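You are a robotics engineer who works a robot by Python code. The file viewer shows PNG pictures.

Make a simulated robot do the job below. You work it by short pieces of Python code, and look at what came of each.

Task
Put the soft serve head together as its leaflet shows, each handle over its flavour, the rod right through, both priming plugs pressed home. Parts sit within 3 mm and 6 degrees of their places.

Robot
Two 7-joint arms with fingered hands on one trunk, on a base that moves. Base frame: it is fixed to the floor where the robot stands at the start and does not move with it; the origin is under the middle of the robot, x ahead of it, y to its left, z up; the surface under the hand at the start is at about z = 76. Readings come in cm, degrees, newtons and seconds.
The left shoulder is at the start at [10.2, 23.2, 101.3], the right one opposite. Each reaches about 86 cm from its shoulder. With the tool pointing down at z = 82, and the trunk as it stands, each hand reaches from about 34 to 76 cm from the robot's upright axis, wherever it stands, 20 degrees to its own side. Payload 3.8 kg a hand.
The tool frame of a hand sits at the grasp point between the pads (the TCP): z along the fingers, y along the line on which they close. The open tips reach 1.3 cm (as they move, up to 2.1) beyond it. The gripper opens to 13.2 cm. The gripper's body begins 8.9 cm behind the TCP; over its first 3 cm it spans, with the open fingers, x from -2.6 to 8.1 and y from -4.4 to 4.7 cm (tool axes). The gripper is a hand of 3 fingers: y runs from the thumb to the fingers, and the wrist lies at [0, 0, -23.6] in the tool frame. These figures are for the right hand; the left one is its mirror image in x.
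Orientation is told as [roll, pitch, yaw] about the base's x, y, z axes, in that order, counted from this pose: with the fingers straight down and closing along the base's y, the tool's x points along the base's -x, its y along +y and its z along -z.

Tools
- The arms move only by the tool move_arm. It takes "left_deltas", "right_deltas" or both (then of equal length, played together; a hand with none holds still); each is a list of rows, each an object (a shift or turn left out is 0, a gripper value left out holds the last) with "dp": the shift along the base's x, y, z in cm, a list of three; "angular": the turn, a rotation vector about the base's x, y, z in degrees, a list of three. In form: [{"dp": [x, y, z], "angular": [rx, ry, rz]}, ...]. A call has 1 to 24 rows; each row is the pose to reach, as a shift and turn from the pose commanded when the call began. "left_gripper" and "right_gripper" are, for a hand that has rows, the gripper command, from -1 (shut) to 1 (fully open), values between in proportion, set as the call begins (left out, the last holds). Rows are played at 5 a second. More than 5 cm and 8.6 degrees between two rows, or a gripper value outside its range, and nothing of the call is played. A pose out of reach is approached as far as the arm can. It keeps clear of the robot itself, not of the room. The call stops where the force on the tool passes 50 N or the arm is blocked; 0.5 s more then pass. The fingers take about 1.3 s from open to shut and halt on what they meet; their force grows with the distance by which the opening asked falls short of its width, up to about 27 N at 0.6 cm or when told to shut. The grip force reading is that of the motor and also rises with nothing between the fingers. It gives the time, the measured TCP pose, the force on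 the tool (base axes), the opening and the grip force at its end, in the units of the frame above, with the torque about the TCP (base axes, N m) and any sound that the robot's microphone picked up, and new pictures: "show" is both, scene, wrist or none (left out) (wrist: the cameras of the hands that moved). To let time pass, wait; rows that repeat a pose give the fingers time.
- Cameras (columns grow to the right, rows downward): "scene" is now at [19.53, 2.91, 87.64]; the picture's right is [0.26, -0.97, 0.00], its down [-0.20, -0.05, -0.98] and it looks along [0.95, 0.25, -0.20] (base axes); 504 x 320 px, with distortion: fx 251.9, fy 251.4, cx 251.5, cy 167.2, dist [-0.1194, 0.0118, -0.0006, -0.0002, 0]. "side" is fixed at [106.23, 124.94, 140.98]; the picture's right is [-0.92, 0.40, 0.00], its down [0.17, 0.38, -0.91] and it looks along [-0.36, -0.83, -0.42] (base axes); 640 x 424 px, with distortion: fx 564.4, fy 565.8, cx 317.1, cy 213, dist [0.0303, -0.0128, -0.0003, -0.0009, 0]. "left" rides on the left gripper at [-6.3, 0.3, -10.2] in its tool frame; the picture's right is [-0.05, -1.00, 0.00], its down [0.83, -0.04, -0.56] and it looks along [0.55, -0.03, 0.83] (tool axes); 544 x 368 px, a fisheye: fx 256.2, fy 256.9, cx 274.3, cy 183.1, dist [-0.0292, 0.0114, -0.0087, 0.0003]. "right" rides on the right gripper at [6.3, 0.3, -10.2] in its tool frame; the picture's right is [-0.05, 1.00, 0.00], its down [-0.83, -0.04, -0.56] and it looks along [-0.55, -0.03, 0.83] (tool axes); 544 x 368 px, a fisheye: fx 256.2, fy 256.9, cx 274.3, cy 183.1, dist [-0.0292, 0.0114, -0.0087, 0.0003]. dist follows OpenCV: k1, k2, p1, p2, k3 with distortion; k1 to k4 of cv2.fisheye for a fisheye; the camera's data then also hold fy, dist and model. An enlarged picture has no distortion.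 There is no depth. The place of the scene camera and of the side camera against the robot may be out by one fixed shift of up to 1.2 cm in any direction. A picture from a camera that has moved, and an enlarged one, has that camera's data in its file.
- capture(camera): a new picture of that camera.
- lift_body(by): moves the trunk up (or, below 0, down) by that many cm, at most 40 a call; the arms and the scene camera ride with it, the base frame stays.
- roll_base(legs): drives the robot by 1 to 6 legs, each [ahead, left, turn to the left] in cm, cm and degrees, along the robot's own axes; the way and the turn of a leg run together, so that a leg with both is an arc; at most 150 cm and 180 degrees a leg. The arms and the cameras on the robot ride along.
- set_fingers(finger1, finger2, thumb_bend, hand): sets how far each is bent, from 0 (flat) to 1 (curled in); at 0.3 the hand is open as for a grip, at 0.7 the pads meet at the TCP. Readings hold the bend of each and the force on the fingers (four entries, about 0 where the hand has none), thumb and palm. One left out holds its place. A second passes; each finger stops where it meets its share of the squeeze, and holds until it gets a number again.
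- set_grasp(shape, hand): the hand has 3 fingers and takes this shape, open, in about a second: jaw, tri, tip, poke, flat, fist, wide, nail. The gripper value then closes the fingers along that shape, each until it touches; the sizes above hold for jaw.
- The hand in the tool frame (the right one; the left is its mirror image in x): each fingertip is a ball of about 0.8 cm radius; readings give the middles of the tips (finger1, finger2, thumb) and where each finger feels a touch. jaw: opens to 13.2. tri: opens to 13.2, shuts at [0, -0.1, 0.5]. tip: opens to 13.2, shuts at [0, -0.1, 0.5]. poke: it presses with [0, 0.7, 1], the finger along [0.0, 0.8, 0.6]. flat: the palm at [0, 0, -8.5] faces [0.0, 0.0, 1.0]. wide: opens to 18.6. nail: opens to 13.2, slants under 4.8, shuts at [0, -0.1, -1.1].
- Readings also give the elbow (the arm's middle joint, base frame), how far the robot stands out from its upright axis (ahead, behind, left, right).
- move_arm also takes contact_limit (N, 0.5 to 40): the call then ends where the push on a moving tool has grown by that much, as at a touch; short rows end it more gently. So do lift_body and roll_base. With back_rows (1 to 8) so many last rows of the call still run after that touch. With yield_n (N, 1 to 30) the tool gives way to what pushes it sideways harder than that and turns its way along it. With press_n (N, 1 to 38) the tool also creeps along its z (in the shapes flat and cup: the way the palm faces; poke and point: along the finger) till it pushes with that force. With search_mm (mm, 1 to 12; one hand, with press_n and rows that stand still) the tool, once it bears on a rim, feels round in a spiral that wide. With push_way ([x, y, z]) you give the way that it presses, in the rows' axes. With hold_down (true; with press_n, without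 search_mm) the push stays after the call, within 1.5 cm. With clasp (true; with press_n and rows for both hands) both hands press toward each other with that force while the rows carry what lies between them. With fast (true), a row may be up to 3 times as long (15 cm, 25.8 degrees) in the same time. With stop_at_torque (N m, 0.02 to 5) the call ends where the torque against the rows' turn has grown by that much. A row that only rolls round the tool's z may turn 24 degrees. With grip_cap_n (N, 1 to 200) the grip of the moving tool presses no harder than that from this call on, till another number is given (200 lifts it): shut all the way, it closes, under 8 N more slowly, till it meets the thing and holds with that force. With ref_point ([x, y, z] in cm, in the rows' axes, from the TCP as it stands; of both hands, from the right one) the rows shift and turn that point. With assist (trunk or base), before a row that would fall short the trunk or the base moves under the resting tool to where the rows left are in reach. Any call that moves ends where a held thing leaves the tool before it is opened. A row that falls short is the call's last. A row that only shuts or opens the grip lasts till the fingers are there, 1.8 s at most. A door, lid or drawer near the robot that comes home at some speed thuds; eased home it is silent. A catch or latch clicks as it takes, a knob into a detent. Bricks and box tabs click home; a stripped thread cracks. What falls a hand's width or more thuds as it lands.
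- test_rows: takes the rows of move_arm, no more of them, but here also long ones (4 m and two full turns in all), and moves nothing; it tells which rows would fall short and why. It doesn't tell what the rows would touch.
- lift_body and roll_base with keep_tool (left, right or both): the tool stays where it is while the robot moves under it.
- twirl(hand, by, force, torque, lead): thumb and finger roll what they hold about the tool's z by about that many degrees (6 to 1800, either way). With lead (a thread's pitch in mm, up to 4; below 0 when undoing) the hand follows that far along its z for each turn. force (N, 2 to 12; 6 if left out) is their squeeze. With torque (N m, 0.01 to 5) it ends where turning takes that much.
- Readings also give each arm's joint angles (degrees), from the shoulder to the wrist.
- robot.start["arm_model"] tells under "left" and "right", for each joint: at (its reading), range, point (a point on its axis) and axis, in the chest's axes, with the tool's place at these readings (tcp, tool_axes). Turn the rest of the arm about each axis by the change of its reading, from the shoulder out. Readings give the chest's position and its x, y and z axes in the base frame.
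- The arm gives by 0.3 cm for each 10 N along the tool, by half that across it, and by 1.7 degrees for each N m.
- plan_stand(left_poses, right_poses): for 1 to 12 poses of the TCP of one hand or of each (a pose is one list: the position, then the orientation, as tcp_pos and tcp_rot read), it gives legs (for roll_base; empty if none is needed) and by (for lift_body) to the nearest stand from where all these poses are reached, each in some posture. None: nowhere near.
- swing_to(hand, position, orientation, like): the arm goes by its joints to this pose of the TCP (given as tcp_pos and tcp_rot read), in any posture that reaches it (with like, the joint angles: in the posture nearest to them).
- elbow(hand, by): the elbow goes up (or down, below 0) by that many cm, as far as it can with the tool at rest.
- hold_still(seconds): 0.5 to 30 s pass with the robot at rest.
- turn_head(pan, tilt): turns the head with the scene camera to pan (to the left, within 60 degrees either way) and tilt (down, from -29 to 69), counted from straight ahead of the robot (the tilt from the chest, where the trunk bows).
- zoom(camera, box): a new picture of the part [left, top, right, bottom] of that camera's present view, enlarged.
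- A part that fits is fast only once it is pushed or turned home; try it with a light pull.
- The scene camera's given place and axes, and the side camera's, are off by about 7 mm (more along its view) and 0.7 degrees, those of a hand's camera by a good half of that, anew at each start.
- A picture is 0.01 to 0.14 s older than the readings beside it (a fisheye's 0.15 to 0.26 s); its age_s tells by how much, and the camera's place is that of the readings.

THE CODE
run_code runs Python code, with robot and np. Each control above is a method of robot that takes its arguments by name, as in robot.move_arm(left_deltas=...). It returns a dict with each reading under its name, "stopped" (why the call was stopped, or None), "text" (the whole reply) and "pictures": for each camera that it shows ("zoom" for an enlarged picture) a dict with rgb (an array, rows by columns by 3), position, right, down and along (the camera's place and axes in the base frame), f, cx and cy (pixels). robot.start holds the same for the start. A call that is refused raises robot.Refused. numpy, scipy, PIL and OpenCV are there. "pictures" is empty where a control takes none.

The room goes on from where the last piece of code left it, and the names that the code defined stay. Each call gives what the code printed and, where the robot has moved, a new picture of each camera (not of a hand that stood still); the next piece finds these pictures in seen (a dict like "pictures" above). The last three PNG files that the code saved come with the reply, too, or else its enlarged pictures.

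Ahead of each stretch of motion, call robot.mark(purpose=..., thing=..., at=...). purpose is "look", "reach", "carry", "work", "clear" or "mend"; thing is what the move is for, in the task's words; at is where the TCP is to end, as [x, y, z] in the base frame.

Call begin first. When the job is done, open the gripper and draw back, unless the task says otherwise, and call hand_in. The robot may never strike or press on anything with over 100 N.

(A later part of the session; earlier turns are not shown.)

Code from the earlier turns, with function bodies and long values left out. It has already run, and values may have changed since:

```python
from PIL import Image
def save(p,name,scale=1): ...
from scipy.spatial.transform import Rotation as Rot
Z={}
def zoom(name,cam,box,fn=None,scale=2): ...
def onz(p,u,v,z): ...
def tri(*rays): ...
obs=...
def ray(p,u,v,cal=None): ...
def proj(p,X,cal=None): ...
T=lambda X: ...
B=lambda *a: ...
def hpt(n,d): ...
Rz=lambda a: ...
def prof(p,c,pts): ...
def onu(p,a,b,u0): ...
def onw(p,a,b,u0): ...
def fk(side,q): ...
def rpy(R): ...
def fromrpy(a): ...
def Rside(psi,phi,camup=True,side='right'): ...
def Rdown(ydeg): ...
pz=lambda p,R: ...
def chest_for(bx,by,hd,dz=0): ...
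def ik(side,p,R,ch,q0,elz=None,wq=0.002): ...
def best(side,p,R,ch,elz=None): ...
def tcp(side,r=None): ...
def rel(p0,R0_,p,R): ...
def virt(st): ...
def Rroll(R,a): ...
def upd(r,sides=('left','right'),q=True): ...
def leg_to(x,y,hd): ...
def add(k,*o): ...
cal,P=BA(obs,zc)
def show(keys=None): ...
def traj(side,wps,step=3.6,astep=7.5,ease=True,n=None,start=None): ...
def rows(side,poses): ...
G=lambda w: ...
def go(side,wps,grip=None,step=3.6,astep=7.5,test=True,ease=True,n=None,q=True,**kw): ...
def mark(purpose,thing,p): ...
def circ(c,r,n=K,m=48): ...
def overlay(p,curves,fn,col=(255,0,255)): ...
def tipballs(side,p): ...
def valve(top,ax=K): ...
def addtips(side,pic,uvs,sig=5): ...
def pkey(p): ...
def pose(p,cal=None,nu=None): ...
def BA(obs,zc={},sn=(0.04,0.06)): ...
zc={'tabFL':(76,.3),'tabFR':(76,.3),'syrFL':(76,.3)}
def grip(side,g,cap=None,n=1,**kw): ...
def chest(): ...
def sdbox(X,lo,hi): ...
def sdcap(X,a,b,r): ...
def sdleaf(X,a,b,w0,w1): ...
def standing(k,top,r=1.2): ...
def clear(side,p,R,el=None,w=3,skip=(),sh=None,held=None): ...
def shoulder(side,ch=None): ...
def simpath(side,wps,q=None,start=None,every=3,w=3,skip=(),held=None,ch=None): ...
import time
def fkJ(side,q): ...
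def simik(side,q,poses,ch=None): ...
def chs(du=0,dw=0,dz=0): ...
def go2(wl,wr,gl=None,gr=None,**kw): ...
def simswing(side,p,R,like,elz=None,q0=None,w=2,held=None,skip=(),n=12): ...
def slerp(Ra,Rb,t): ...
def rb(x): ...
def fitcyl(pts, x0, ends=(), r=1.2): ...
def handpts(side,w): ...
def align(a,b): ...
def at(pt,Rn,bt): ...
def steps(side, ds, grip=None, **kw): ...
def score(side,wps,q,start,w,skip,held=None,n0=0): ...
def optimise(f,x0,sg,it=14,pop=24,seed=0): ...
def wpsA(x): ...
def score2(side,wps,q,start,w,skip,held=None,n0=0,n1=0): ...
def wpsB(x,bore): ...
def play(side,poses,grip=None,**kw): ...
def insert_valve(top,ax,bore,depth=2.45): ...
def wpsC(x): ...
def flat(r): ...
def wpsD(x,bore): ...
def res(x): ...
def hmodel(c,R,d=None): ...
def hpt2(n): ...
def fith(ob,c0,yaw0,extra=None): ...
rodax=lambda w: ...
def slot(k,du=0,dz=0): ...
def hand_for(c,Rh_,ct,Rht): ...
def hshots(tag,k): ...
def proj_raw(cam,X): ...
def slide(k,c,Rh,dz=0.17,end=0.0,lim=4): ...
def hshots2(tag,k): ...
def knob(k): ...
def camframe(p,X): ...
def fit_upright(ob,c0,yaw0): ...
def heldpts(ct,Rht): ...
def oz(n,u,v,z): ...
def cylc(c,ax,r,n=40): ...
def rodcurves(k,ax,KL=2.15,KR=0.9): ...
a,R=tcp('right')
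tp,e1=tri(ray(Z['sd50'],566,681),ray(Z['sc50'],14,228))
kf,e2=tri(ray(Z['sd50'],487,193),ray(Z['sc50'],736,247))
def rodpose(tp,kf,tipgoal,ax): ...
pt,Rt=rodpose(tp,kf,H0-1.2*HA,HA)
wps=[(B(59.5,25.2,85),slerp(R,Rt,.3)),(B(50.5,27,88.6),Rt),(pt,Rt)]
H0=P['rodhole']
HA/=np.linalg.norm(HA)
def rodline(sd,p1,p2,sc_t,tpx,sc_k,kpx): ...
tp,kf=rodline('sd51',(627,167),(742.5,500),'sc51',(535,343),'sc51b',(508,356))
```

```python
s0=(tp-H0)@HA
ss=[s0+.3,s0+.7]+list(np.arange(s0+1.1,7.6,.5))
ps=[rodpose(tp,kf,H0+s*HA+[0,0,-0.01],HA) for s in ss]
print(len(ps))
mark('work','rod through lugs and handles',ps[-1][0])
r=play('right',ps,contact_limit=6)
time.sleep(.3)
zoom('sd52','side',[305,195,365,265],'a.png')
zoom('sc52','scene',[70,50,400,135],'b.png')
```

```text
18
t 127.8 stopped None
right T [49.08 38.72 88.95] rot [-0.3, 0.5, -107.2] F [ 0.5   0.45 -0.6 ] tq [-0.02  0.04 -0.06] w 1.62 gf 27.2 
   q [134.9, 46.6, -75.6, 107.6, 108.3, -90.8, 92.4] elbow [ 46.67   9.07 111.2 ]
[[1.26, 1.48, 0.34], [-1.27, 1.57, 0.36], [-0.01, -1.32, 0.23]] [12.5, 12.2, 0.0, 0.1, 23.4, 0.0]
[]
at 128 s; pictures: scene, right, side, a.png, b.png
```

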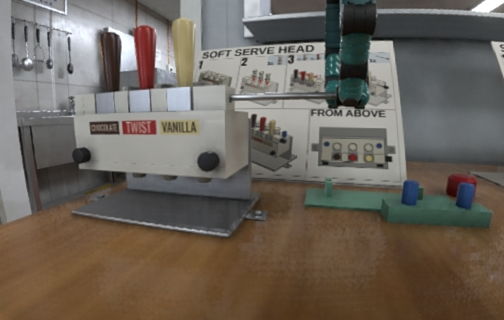

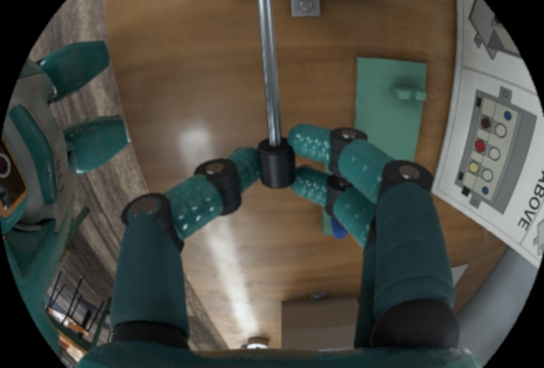

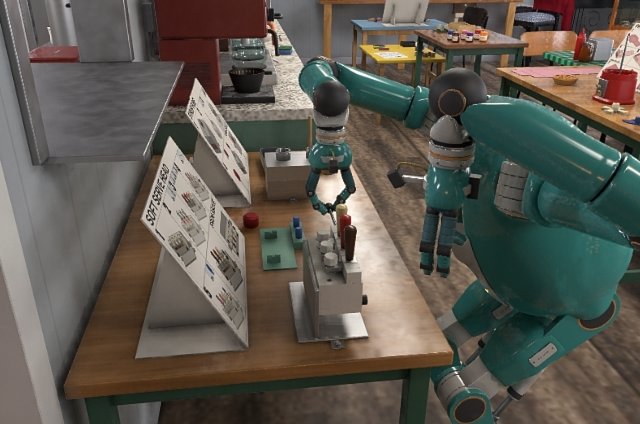

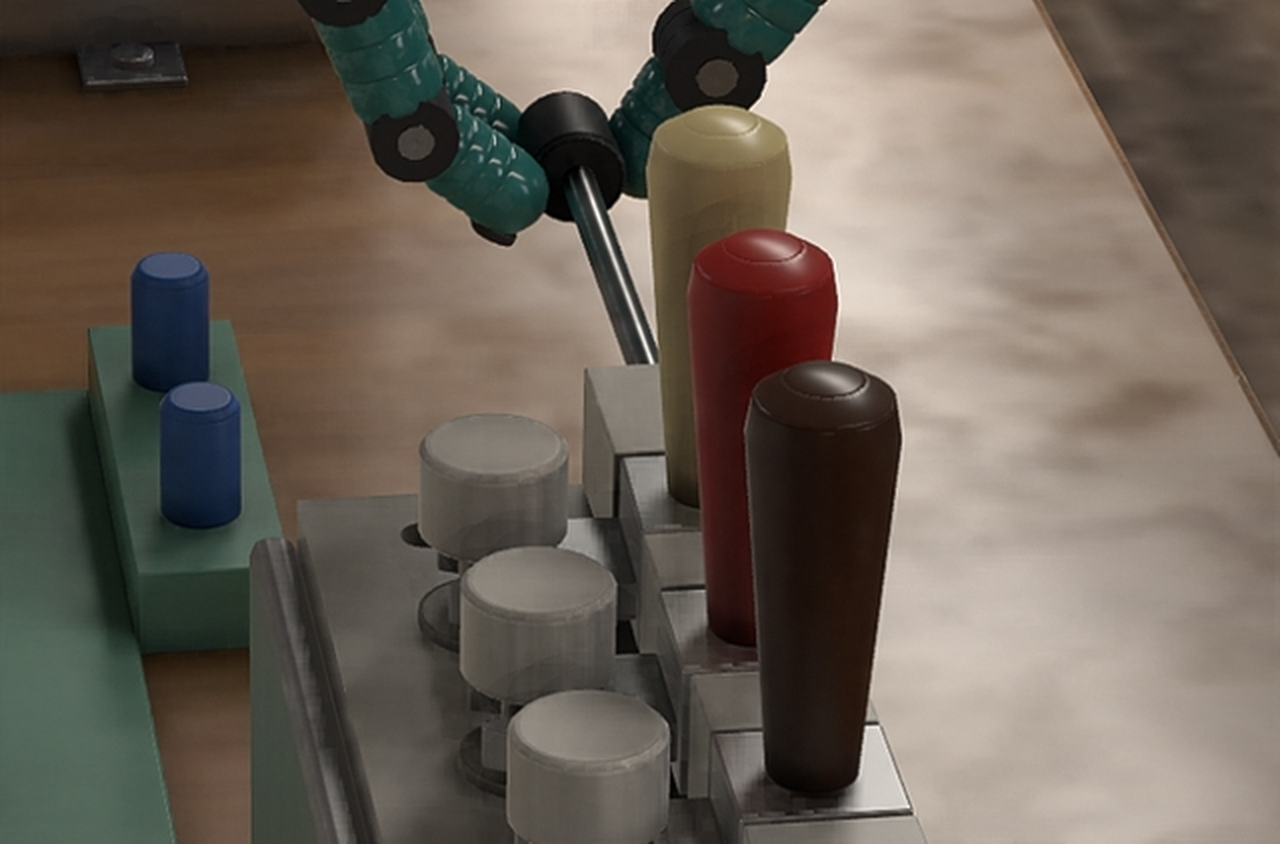

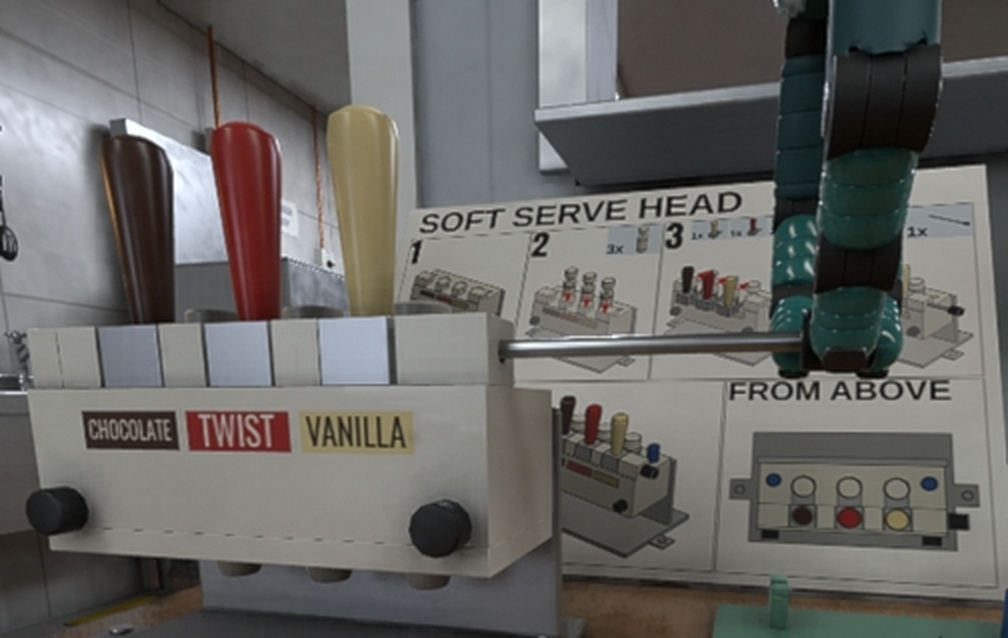

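```python
p1,p2=rodline('sd52',(579,180),(637,355),'sc52',(520,349),'sc52',(790,341))
off=[]
for X in(p1,p2): s=(X-H0)@HA;off.append(X-H0-s*HA);print(s,T(off[-1]))
a,R=tcp('right');corr=-np.clip(off[1],-.12,.12)
ds=list(np.arange(.4,7.7,.5))+[7.8,8.0]
ps=[(a+d*HA+corr*min(1,d/2),R) for d in ds]
mark('work','rod through lugs and handles',ps[-1][0])
r=play('right',ps,contact_limit=7)
time.sleep(.3)
zoom('sd53','side',[305,195,365,265],'a.png')
zoom('sc53','scene',[190,65,300,135],'b.png')
zoom('r53','right',[200,40,360,200],'c.png')
```

```text
-0.631003529607047 [ 0.02 -0.    0.06]
-9.082529177612457 [-0.1   0.    0.11]
t 131.7 stopped None
right T [49.37 46.74 88.94] rot [-0.3, 0.5, -107.1] F [-0.48 -0.14  0.  ] tq [-0.05 -0.05 -0.04] w 1.62 gf 26.8 
   q [137.7, 32.7, -76.9, 94.3, 107.6, -90.5, 93.2] elbow [ 47.62  16.71 111.21]
[[1.26, 1.48, 0.34], [-1.27, 1.57, 0.36], [-0.01, -1.32, 0.23]] [12.3, 12.1, 0.0, 0.0, 23.7, 0.0]
[]
at 132 s; pictures: scene, right, side, a.png, b.png, c.png
```

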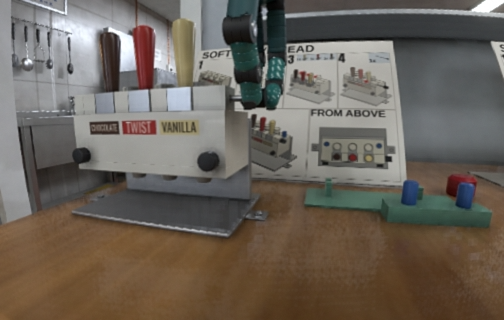

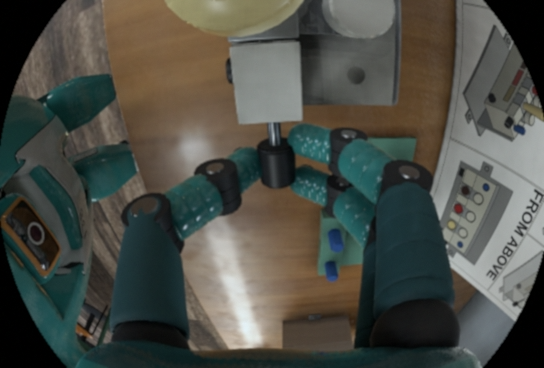

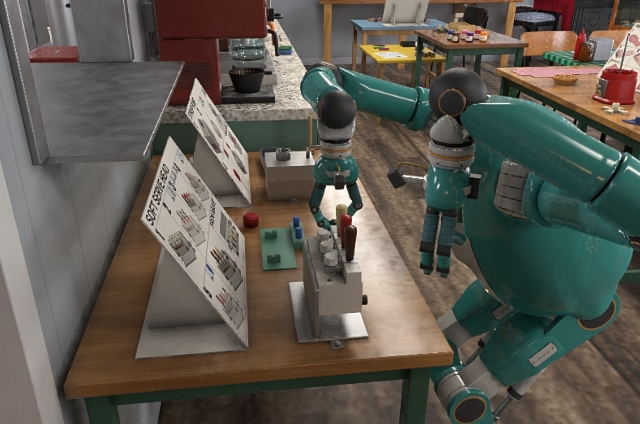

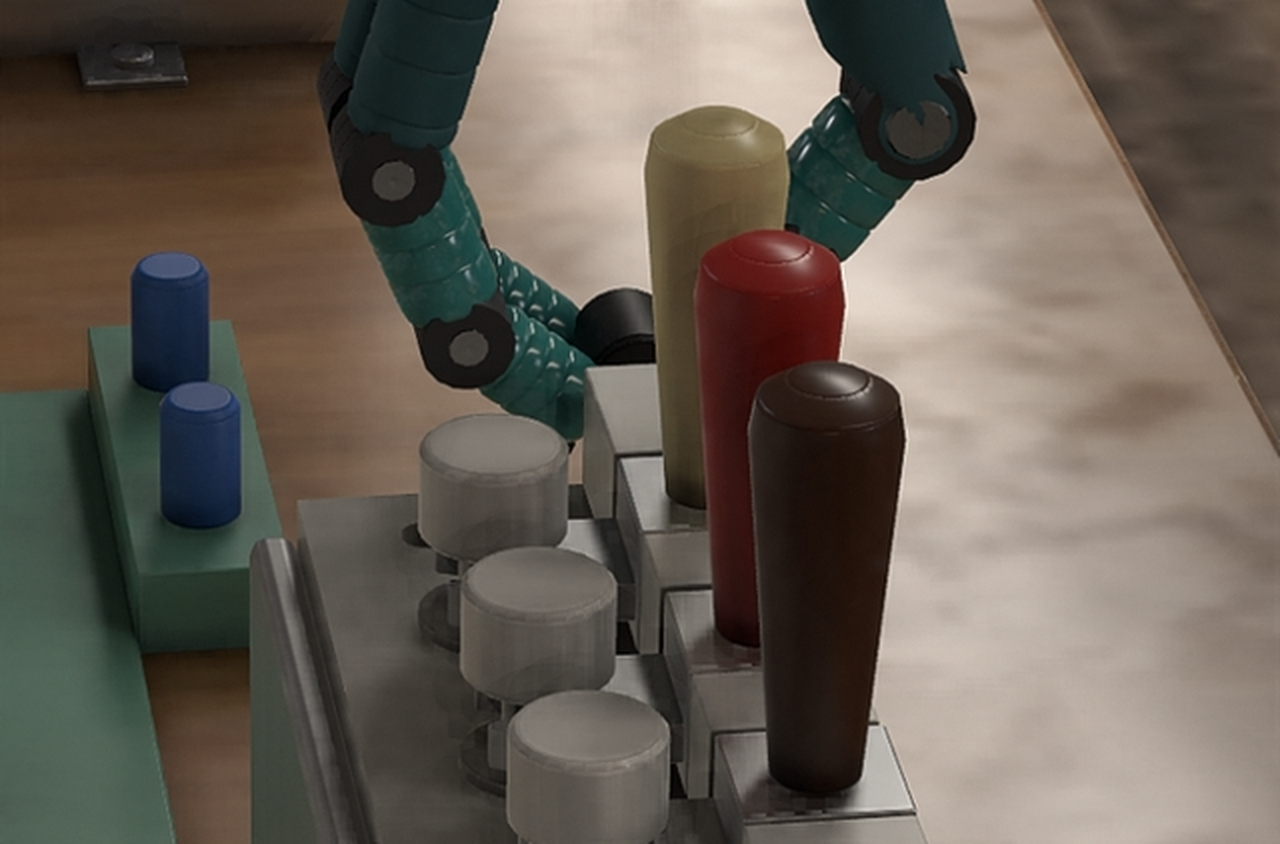

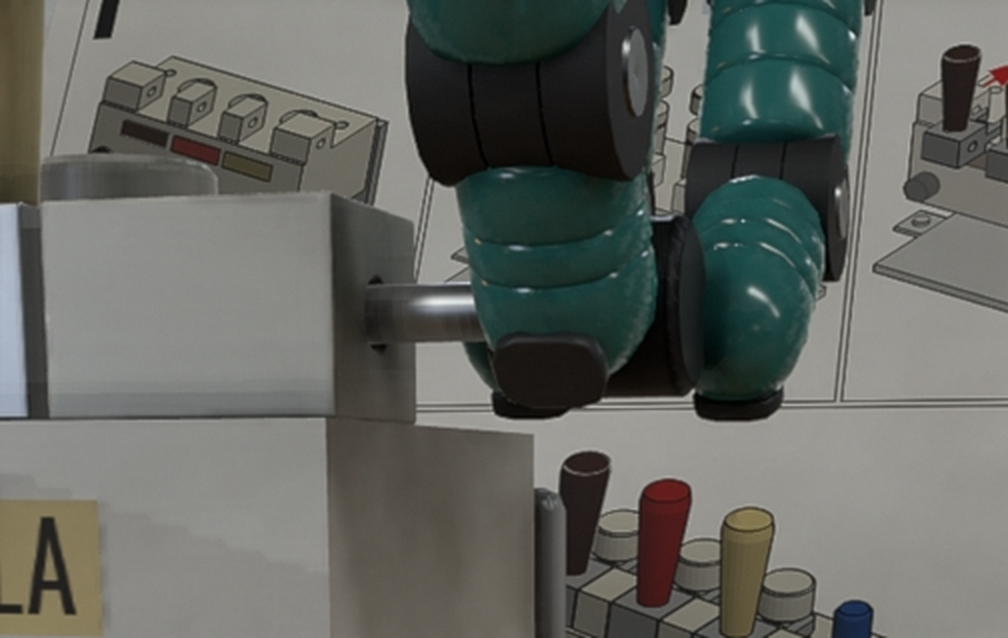

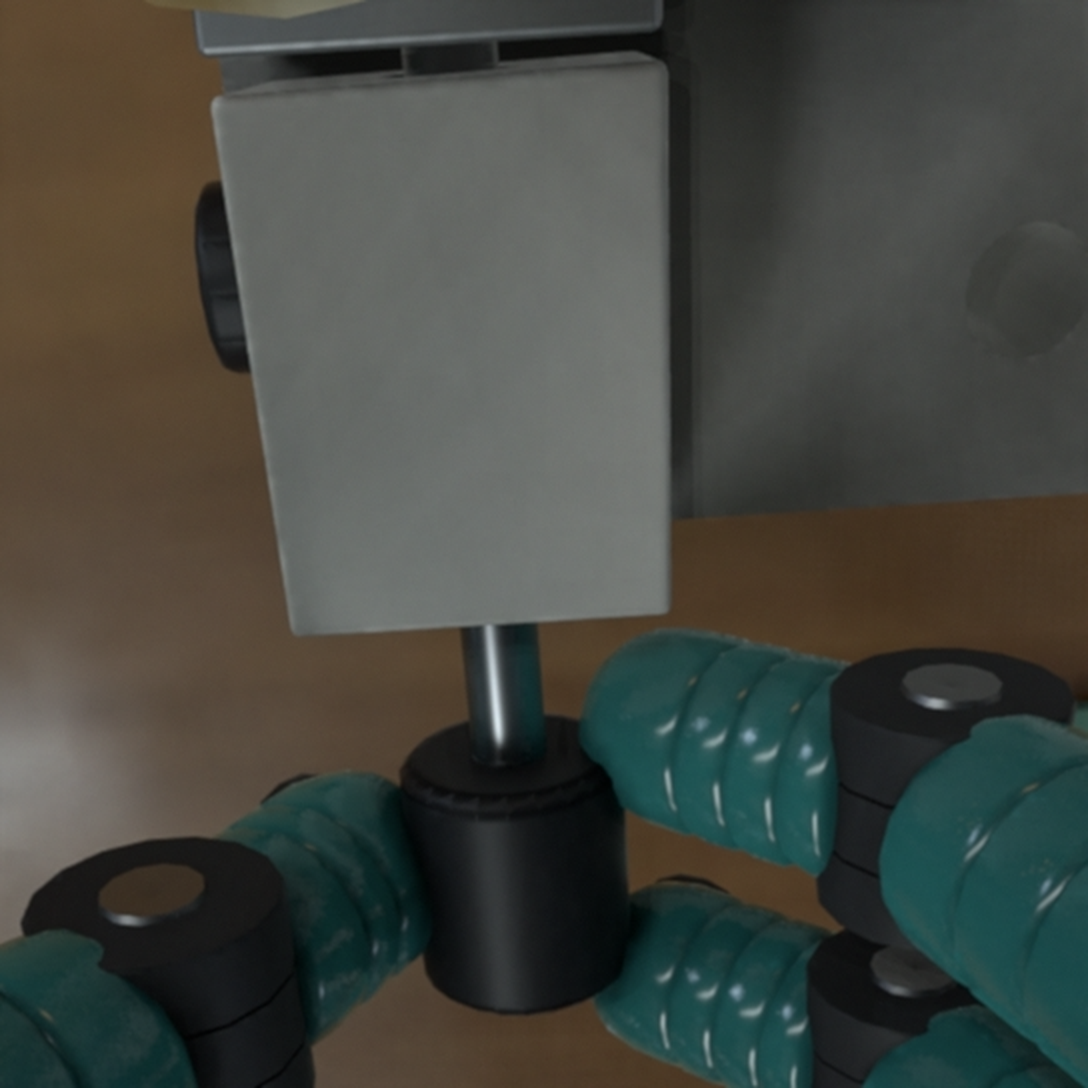

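```python
add('pR',('r53',1029,289));add('lugTRF',('r53',293,635));add('lugTRR',('r53',669,611));add('lug1TLF',('r53',213,103));add('lug1TLR',('r53',668,69))
a,R=tcp('right')
mark('reach','rod knob, to push it home',a+B(-0.65,-3.4,0.1))
r=grip('right',G(2.7))
r=steps('right',[(0,-.7,0),(0,-2.0,.05),(0,-3.1,.1),(0,-3.4,.1)])
r=steps('right',[(-.25,0,0),(-.55,0,0),(-.7,0,0)],grip=G(0.3))
time.sleep(.3)
zoom('sc54','scene',[205,65,315,135],'b.png')
zoom('r54','right',[200,40,360,200],'c.png')
```

```text
t 133.1 stopped None
right T [49.38 46.74 88.95] rot [-0.3, 0.6, -107.1] F [ 0.44 -0.08  0.2 ] tq [0.06 0.03 0.  ] w 2.87 gf 0.0 
   q [137.7, 32.8, -76.9, 94.4, 107.5, -90.4, 93.2] elbow [ 47.62  16.71 111.21]
[[1.17, 2.04, 0.54], [-1.27, 2.07, 0.56], [0.01, -2.1, 0.4]] [0.0, 0.0, 0.0, 0.0, 0.0, 0.0]
["right joints allow a turn about the tool's z of: [100.0, -260.0]"]
t 134.2 stopped None
right T [49.18 43.43 88.95] rot [-0.3, 0.7, -106.9] F [ 0.27 -0.23  0.  ] tq [-0.02 -0.02  0.04] w 2.7 gf 0.0 
   q [136.2, 38.5, -76.1, 100.4, 107.5, -90.6, 93.3] elbow [ 47.52  13.26 110.81]
[[1.17, 2.04, 0.54], [-1.27, 2.07, 0.56], [0.01, -2.1, 0.4]] [0.1, 0.0, 0.0, 0.0, 0.0, 0.1]
[]
t 135.3 stopped None
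right T [48.58 43.53 89.1 ] rot [-0.3, 0.6, -106.9] F [ 0.04 -0.51  0.6 ] tq [ 0.02 -0.    0.  ] w 0.55 gf 6.6 
   q [136.4, 38.5, -75.9, 101.5, 107.8, -90.6, 94.5] elbow [ 47.4   13.32 111.33]
[[1.24, 0.99, 0.47], [-1.19, 0.98, 0.48], [-0.01, -0.8, 0.29]] [0.1, 0.1, 0.1, 0.0, 0.0, 0.0]
[]
at 135 s; pictures: scene, right, side, b.png, c.png
```

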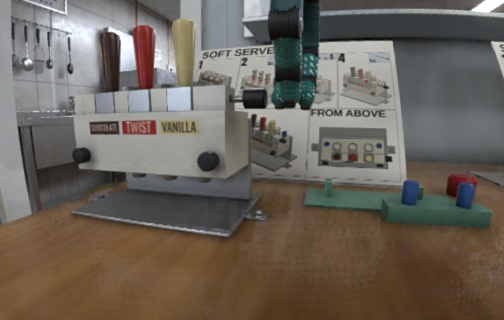

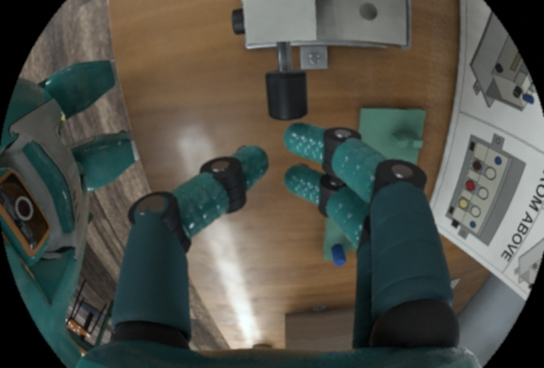

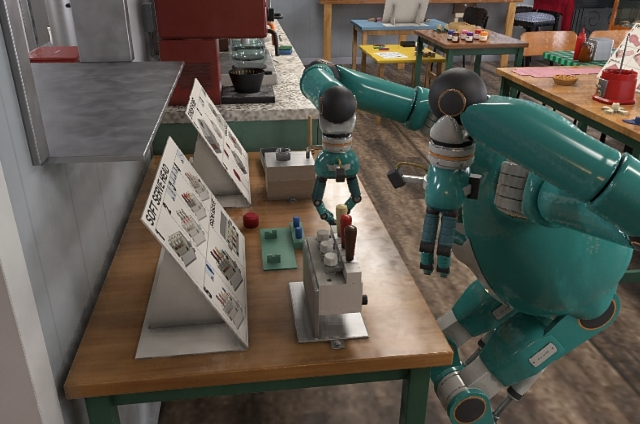

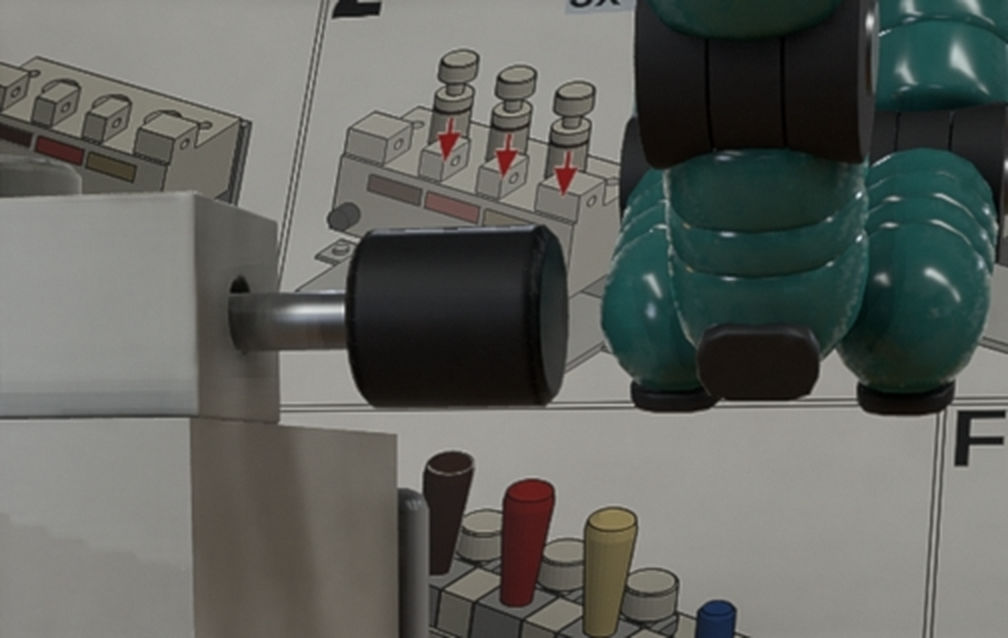

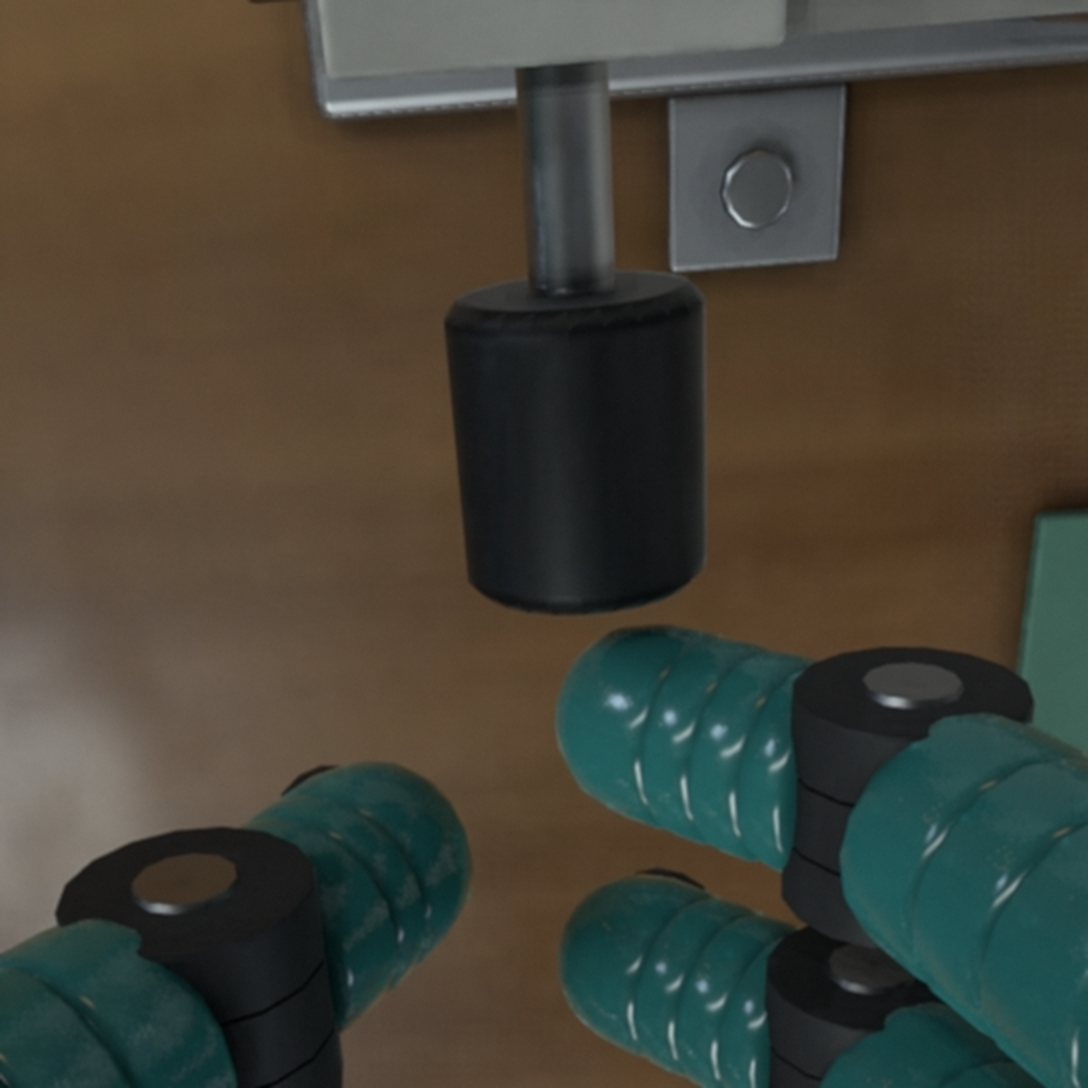

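```python
a,R=tcp('right')
mark('work','push the rod home',a+B(-.35,2.0,0))
ds=[(-.2,.15,0),(-.35,.4,0),(-.35,.75,0),(-.35,1.1,0),(-.35,1.4,0)]+[(-.35,float(w),0) for w in np.arange(1.6,2.65,.1)]
r=steps('right',ds,contact_limit=12)
print(r['text'])
time.sleep(.3)
zoom('sc55','scene',[205,65,315,135],'b.png')
zoom('r55','right',[200,40,360,200],'c.png')
```

```text
t 139.3 stopped stopped in row 16 (right hand): the force on the tool changed by as much as was asked; the commanded pose now lies on the row's line, as far along as the tool got
right T [48.29 45.38 88.87] rot [-0.2, 0.4, -107.2] F [-0.93 -5.15  0.  ] tq [ 0.02  0.04 -0.07] w 0.31 gf 0.2 
   q [136.9, 34.9, -75.9, 98.8, 107.5, -90.7, 95.6] elbow [ 47.72  15.45 111.01]
[[1.24, 0.99, 0.47], [-1.19, 0.98, 0.48], [0.04, -1.05, 0.51]] [5.1, 0.0, 0.1, 0.0, 0.0, 0.0]
["stopped in row 16 (right hand): the force on the tool changed by as much as was asked; the commanded pose now lies on the row's line, as far along as the tool got"]
t: 139.3
left_tcp_pos: [60.49, 67.07, 99.29]
left_tcp_rot: [0.0, 0.1, -45.8]
left_wrist_force: [0.6, 0.0, -0.3]
left_torque: [0.02, -0.02, 0.02]
left_grip_width: 3.27
left_gripper_force: 0.0
left_shape: tip
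left_bend: [0.6, 0.61, 0.6]
left_finger forces: [0.0, 0.0, 0.0, 0.1, 0.0, 0.1]
left_fingertips: [[-1.23, 2.53, 0.61], [1.21, 2.24, 0.51], [0.1, -2.43, 0.3]]
left_joint angles: [131.2, 122.7, -65.9, 118.2, -60.6, 113.9, -87.7]
left_elbow: [40.88, 85.48, 109.48]
right_tcp_pos: [58.82, 30.52, 88.87]
right_tcp_rot: [-0.2, 0.4, -107.2]
right_wrist_force: [-2.3, -4.7, 0.0]
right_torque: [0.03, 0.03, -0.07]
right_grip_width: 0.31
right_gripper_force: 0.2
right_shape: jaw
right_bend: [0.69, 0.69, 0.69]
right_finger forces: [5.1, 0.0, 0.1, 0.0, 0.0, 0.0]
right_fingertips: [[1.24, 0.99, 0.47], [-1.19, 0.98, 0.48], [0.04, -1.05, 0.51]]
right_touch: [[1.79, 1.27, 0.34], -, -]
right_joint angles: [136.9, 34.9, -75.9, 98.8, 107.5, -90.7, 95.6]
right_elbow: [50.12, 1.87, 111.01]
right joints allow a turn about the tool's z of: [80.0, -270.0]
trunk travel left (down, up): [-30.3, 17.8]
robot x, y, heading: [17.11, 35.54, -16.1]
stands out: [48.8, 28.9, 61.8, 30.8]
chest position: [22.15, 33.85, 100.39]
chest axes: [[0.8124, -0.2329, -0.5346], [0.2759, 0.9612, 0.0006], [0.5137, -0.148, 0.8451]]
head pan, tilt: [14.9, 11.8]
stopped in row 16 (right hand): the force on the tool changed by as much as was asked; the commanded pose now lies on the row's line, as far along as the tool got
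at 139 s; pictures: scene, right, side, b.png, c.png
```

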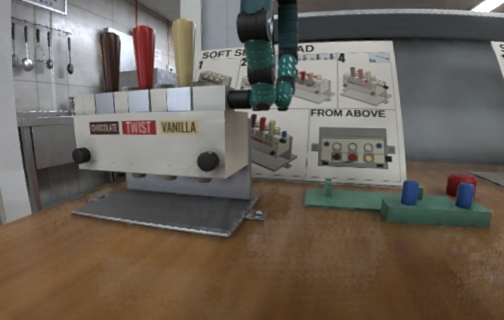

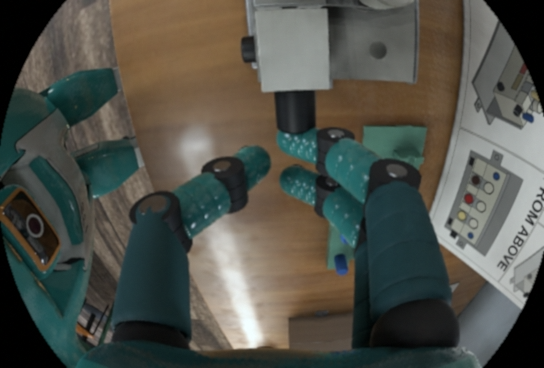

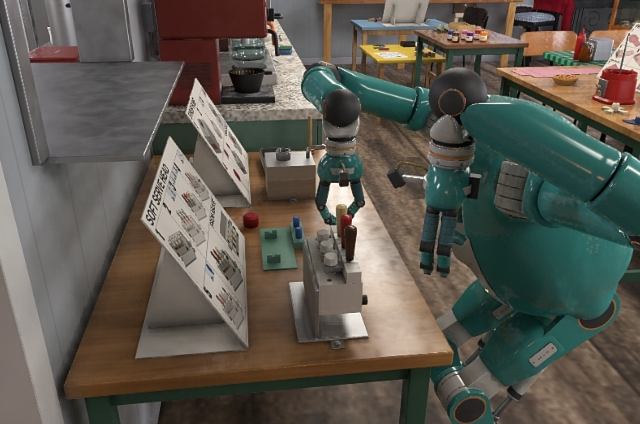

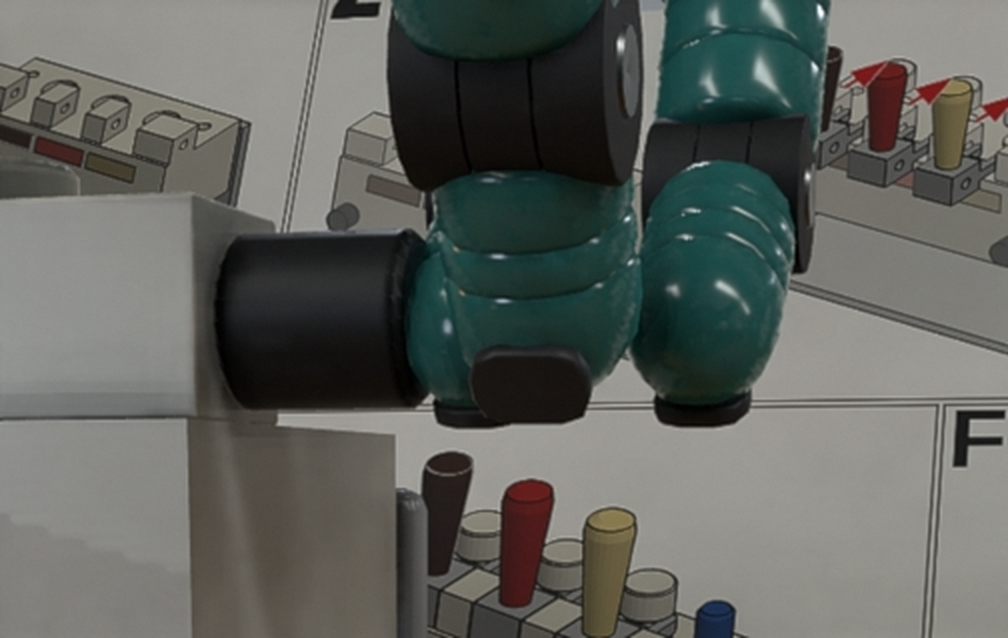

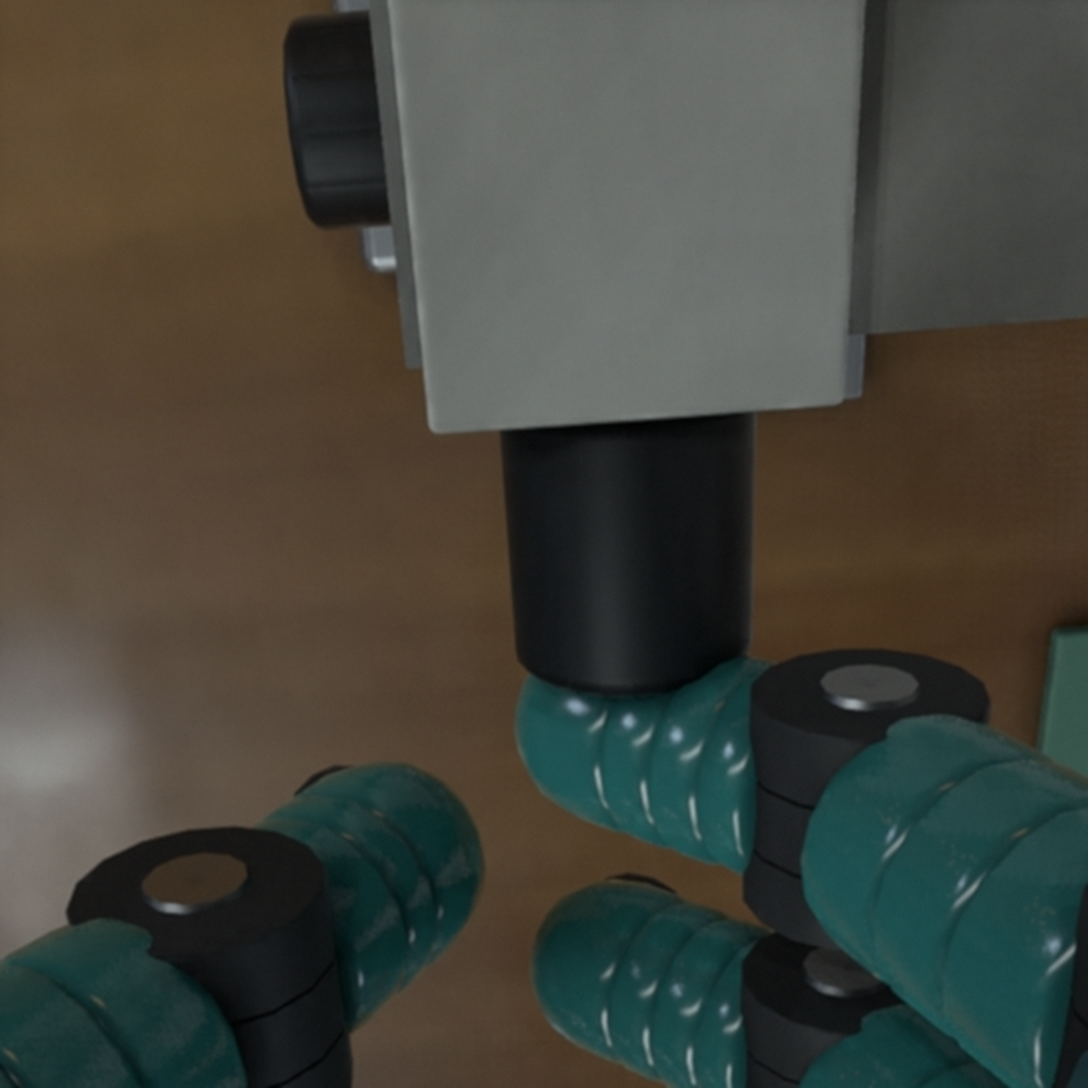

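```python
zoom('sc56','scene',[215,80,265,112])
add('lugTRF',('sc55',192,193),('r55',431,433));add('lugTRR',('sc55',275,221),('r55',843,404))
p=Z['sc56']
overlay(p,[cylc(H0-d*HA+[0,0,-.09],HA,r) for d,r in[(0,.75),(.15,.9),(1.85,.9),(2.0,.75)]]+[np.array([P['lugTRF']]),np.array([P['lugTRR']])],'a.png')
save(p,'b.png',2)
```

```text
at 139 s; pictures: a.png, b.png
```

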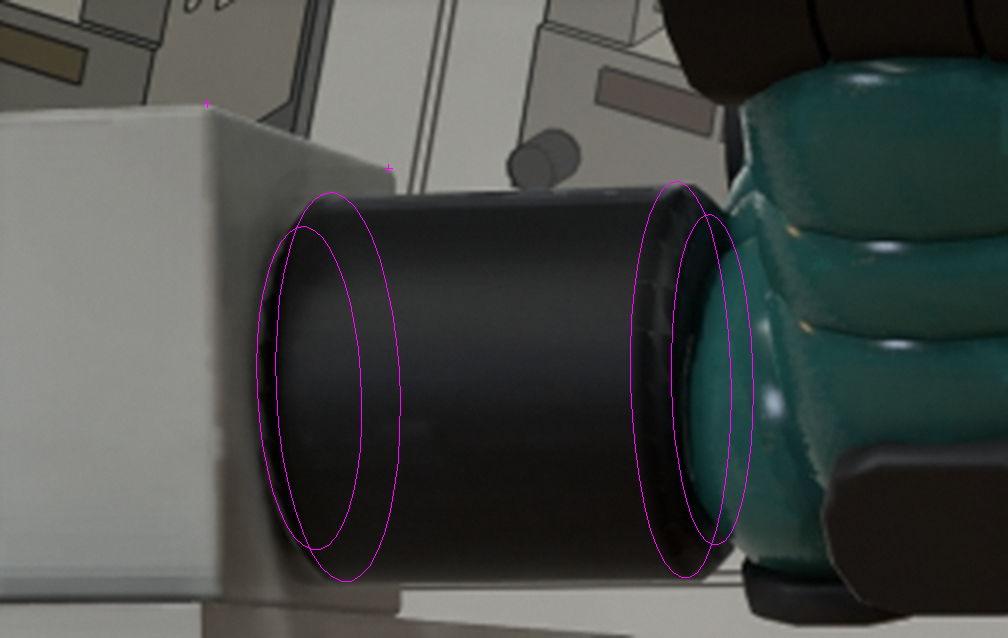

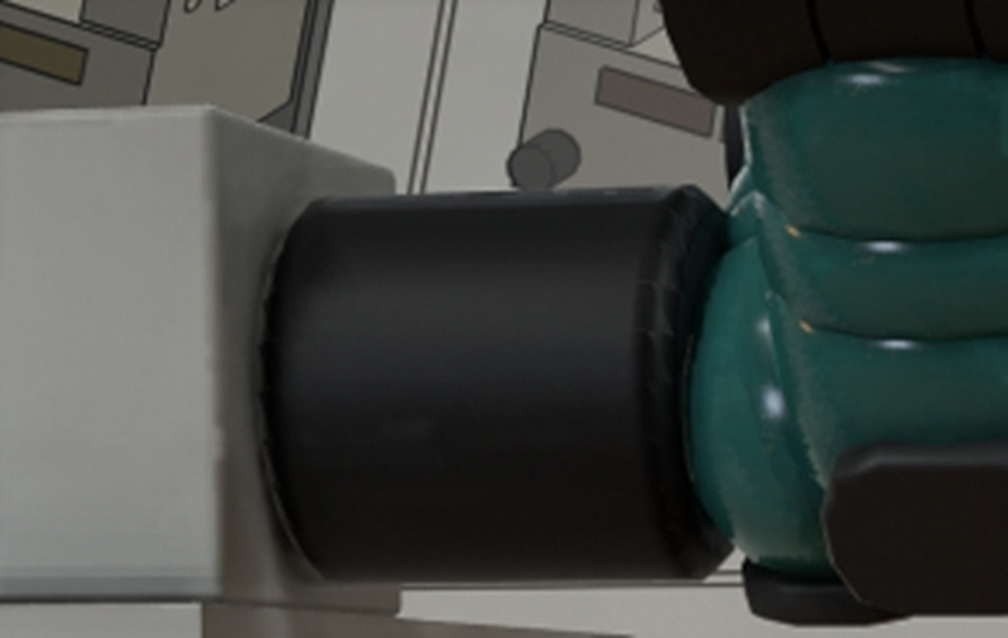

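```python
r=robot.capture(camera='left');Image.fromarray(r['pictures']['left']['rgb']).resize((1088,736),Image.LANCZOS).save('a.png')
zoom('sd57','side',[150,200,230,300],'b.png')
zoom('sc57','scene',[245,105,315,180],'c.png')
print([k for k in Z])
```

```text
['sc_head', 'sd_head', 'sd_back', 'sd_mat', 'sd_all', 'sc_leaf', 'sc_mid', 'sc_red', 'sd_wide', 'l_parts', 'l_head', 'r_back', 'sd_legs', 'sd_hand', 'sc_shelf', 'sc_under', 'l_legs', 'r_table', 'sc_v1', 'l_yel', 'sc_yelb', 'l_brn', 'l_red', 'sc_redb', 'l_floor', 'sc_vAB', 'sc_lugs', 'l2_head', 'sc2_head', 'r2_parts', 'l3', 'sc3', 'l3b', 'l3c', 'l4', 'sc4', 'l5', 'sc5', 'sd5', 'l5b', 'sc5b', 'r5', 'l5c', 'sd_pump', 'r6', 'r7', 'sc7', 'r8', 'sc8', 'r9', 'r10', 'sc10', 'sd10', 'r11', 'sc11', 'sd11', 'r12', 'sc12', 'sd12', 'r13', 'sd13', 'r14', 'r14b', 'r15', 'sd15', 'r16', 'r17', 'sc17', 'sd17', 'r18', 'sd18', 'r19', 'r20', 'sd20', 'r21', 'r22', 'sc22', 'sd22', 'sd23', 'r24', 'sd24', 'r25', 'r26', 'sd26', 'r27', 'sd27', 'r28', 'sd28', 'sc28', 'r29', 'sc29', 'sd29', 'r30', 'sc30', 'sd30', 'r31', 'sc31', 'sd31', 'r32', 'r33', 'r34', 'sd34', 'r35', 'sc35', 'sd35', 'r36', 'sc36', 'sd36', 'r37', 'sc37', 'sd37', 'r38', 'sd38', 'r39', 'r40', 'r41', 'sc41', 'sd41', 'r42', 'sc42', 'sd42', 'r43', 'sc43', 'sd43', 'r44', 'sc44', 'sd44', 'r45', 'sd45', 'sc45', 'sc46', 'sd46', 'r46', 'r47', 'sd47', 'sc47', 'r48', 'sd48', 'sc48', 'r49', 'sd49', 'sc49', 'r50', 'sd50', 'sc50', 'sd51', 'sc51', 'sc51b', 'sd52', 'sc52', 'sd53', 'sc53', 'r53', 'sc54', 'r54', 'sc55', 'r55', 'sc56', 'sd57', 'sc57']
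at 139 s; pictures: a.png, b.png, c.png
```

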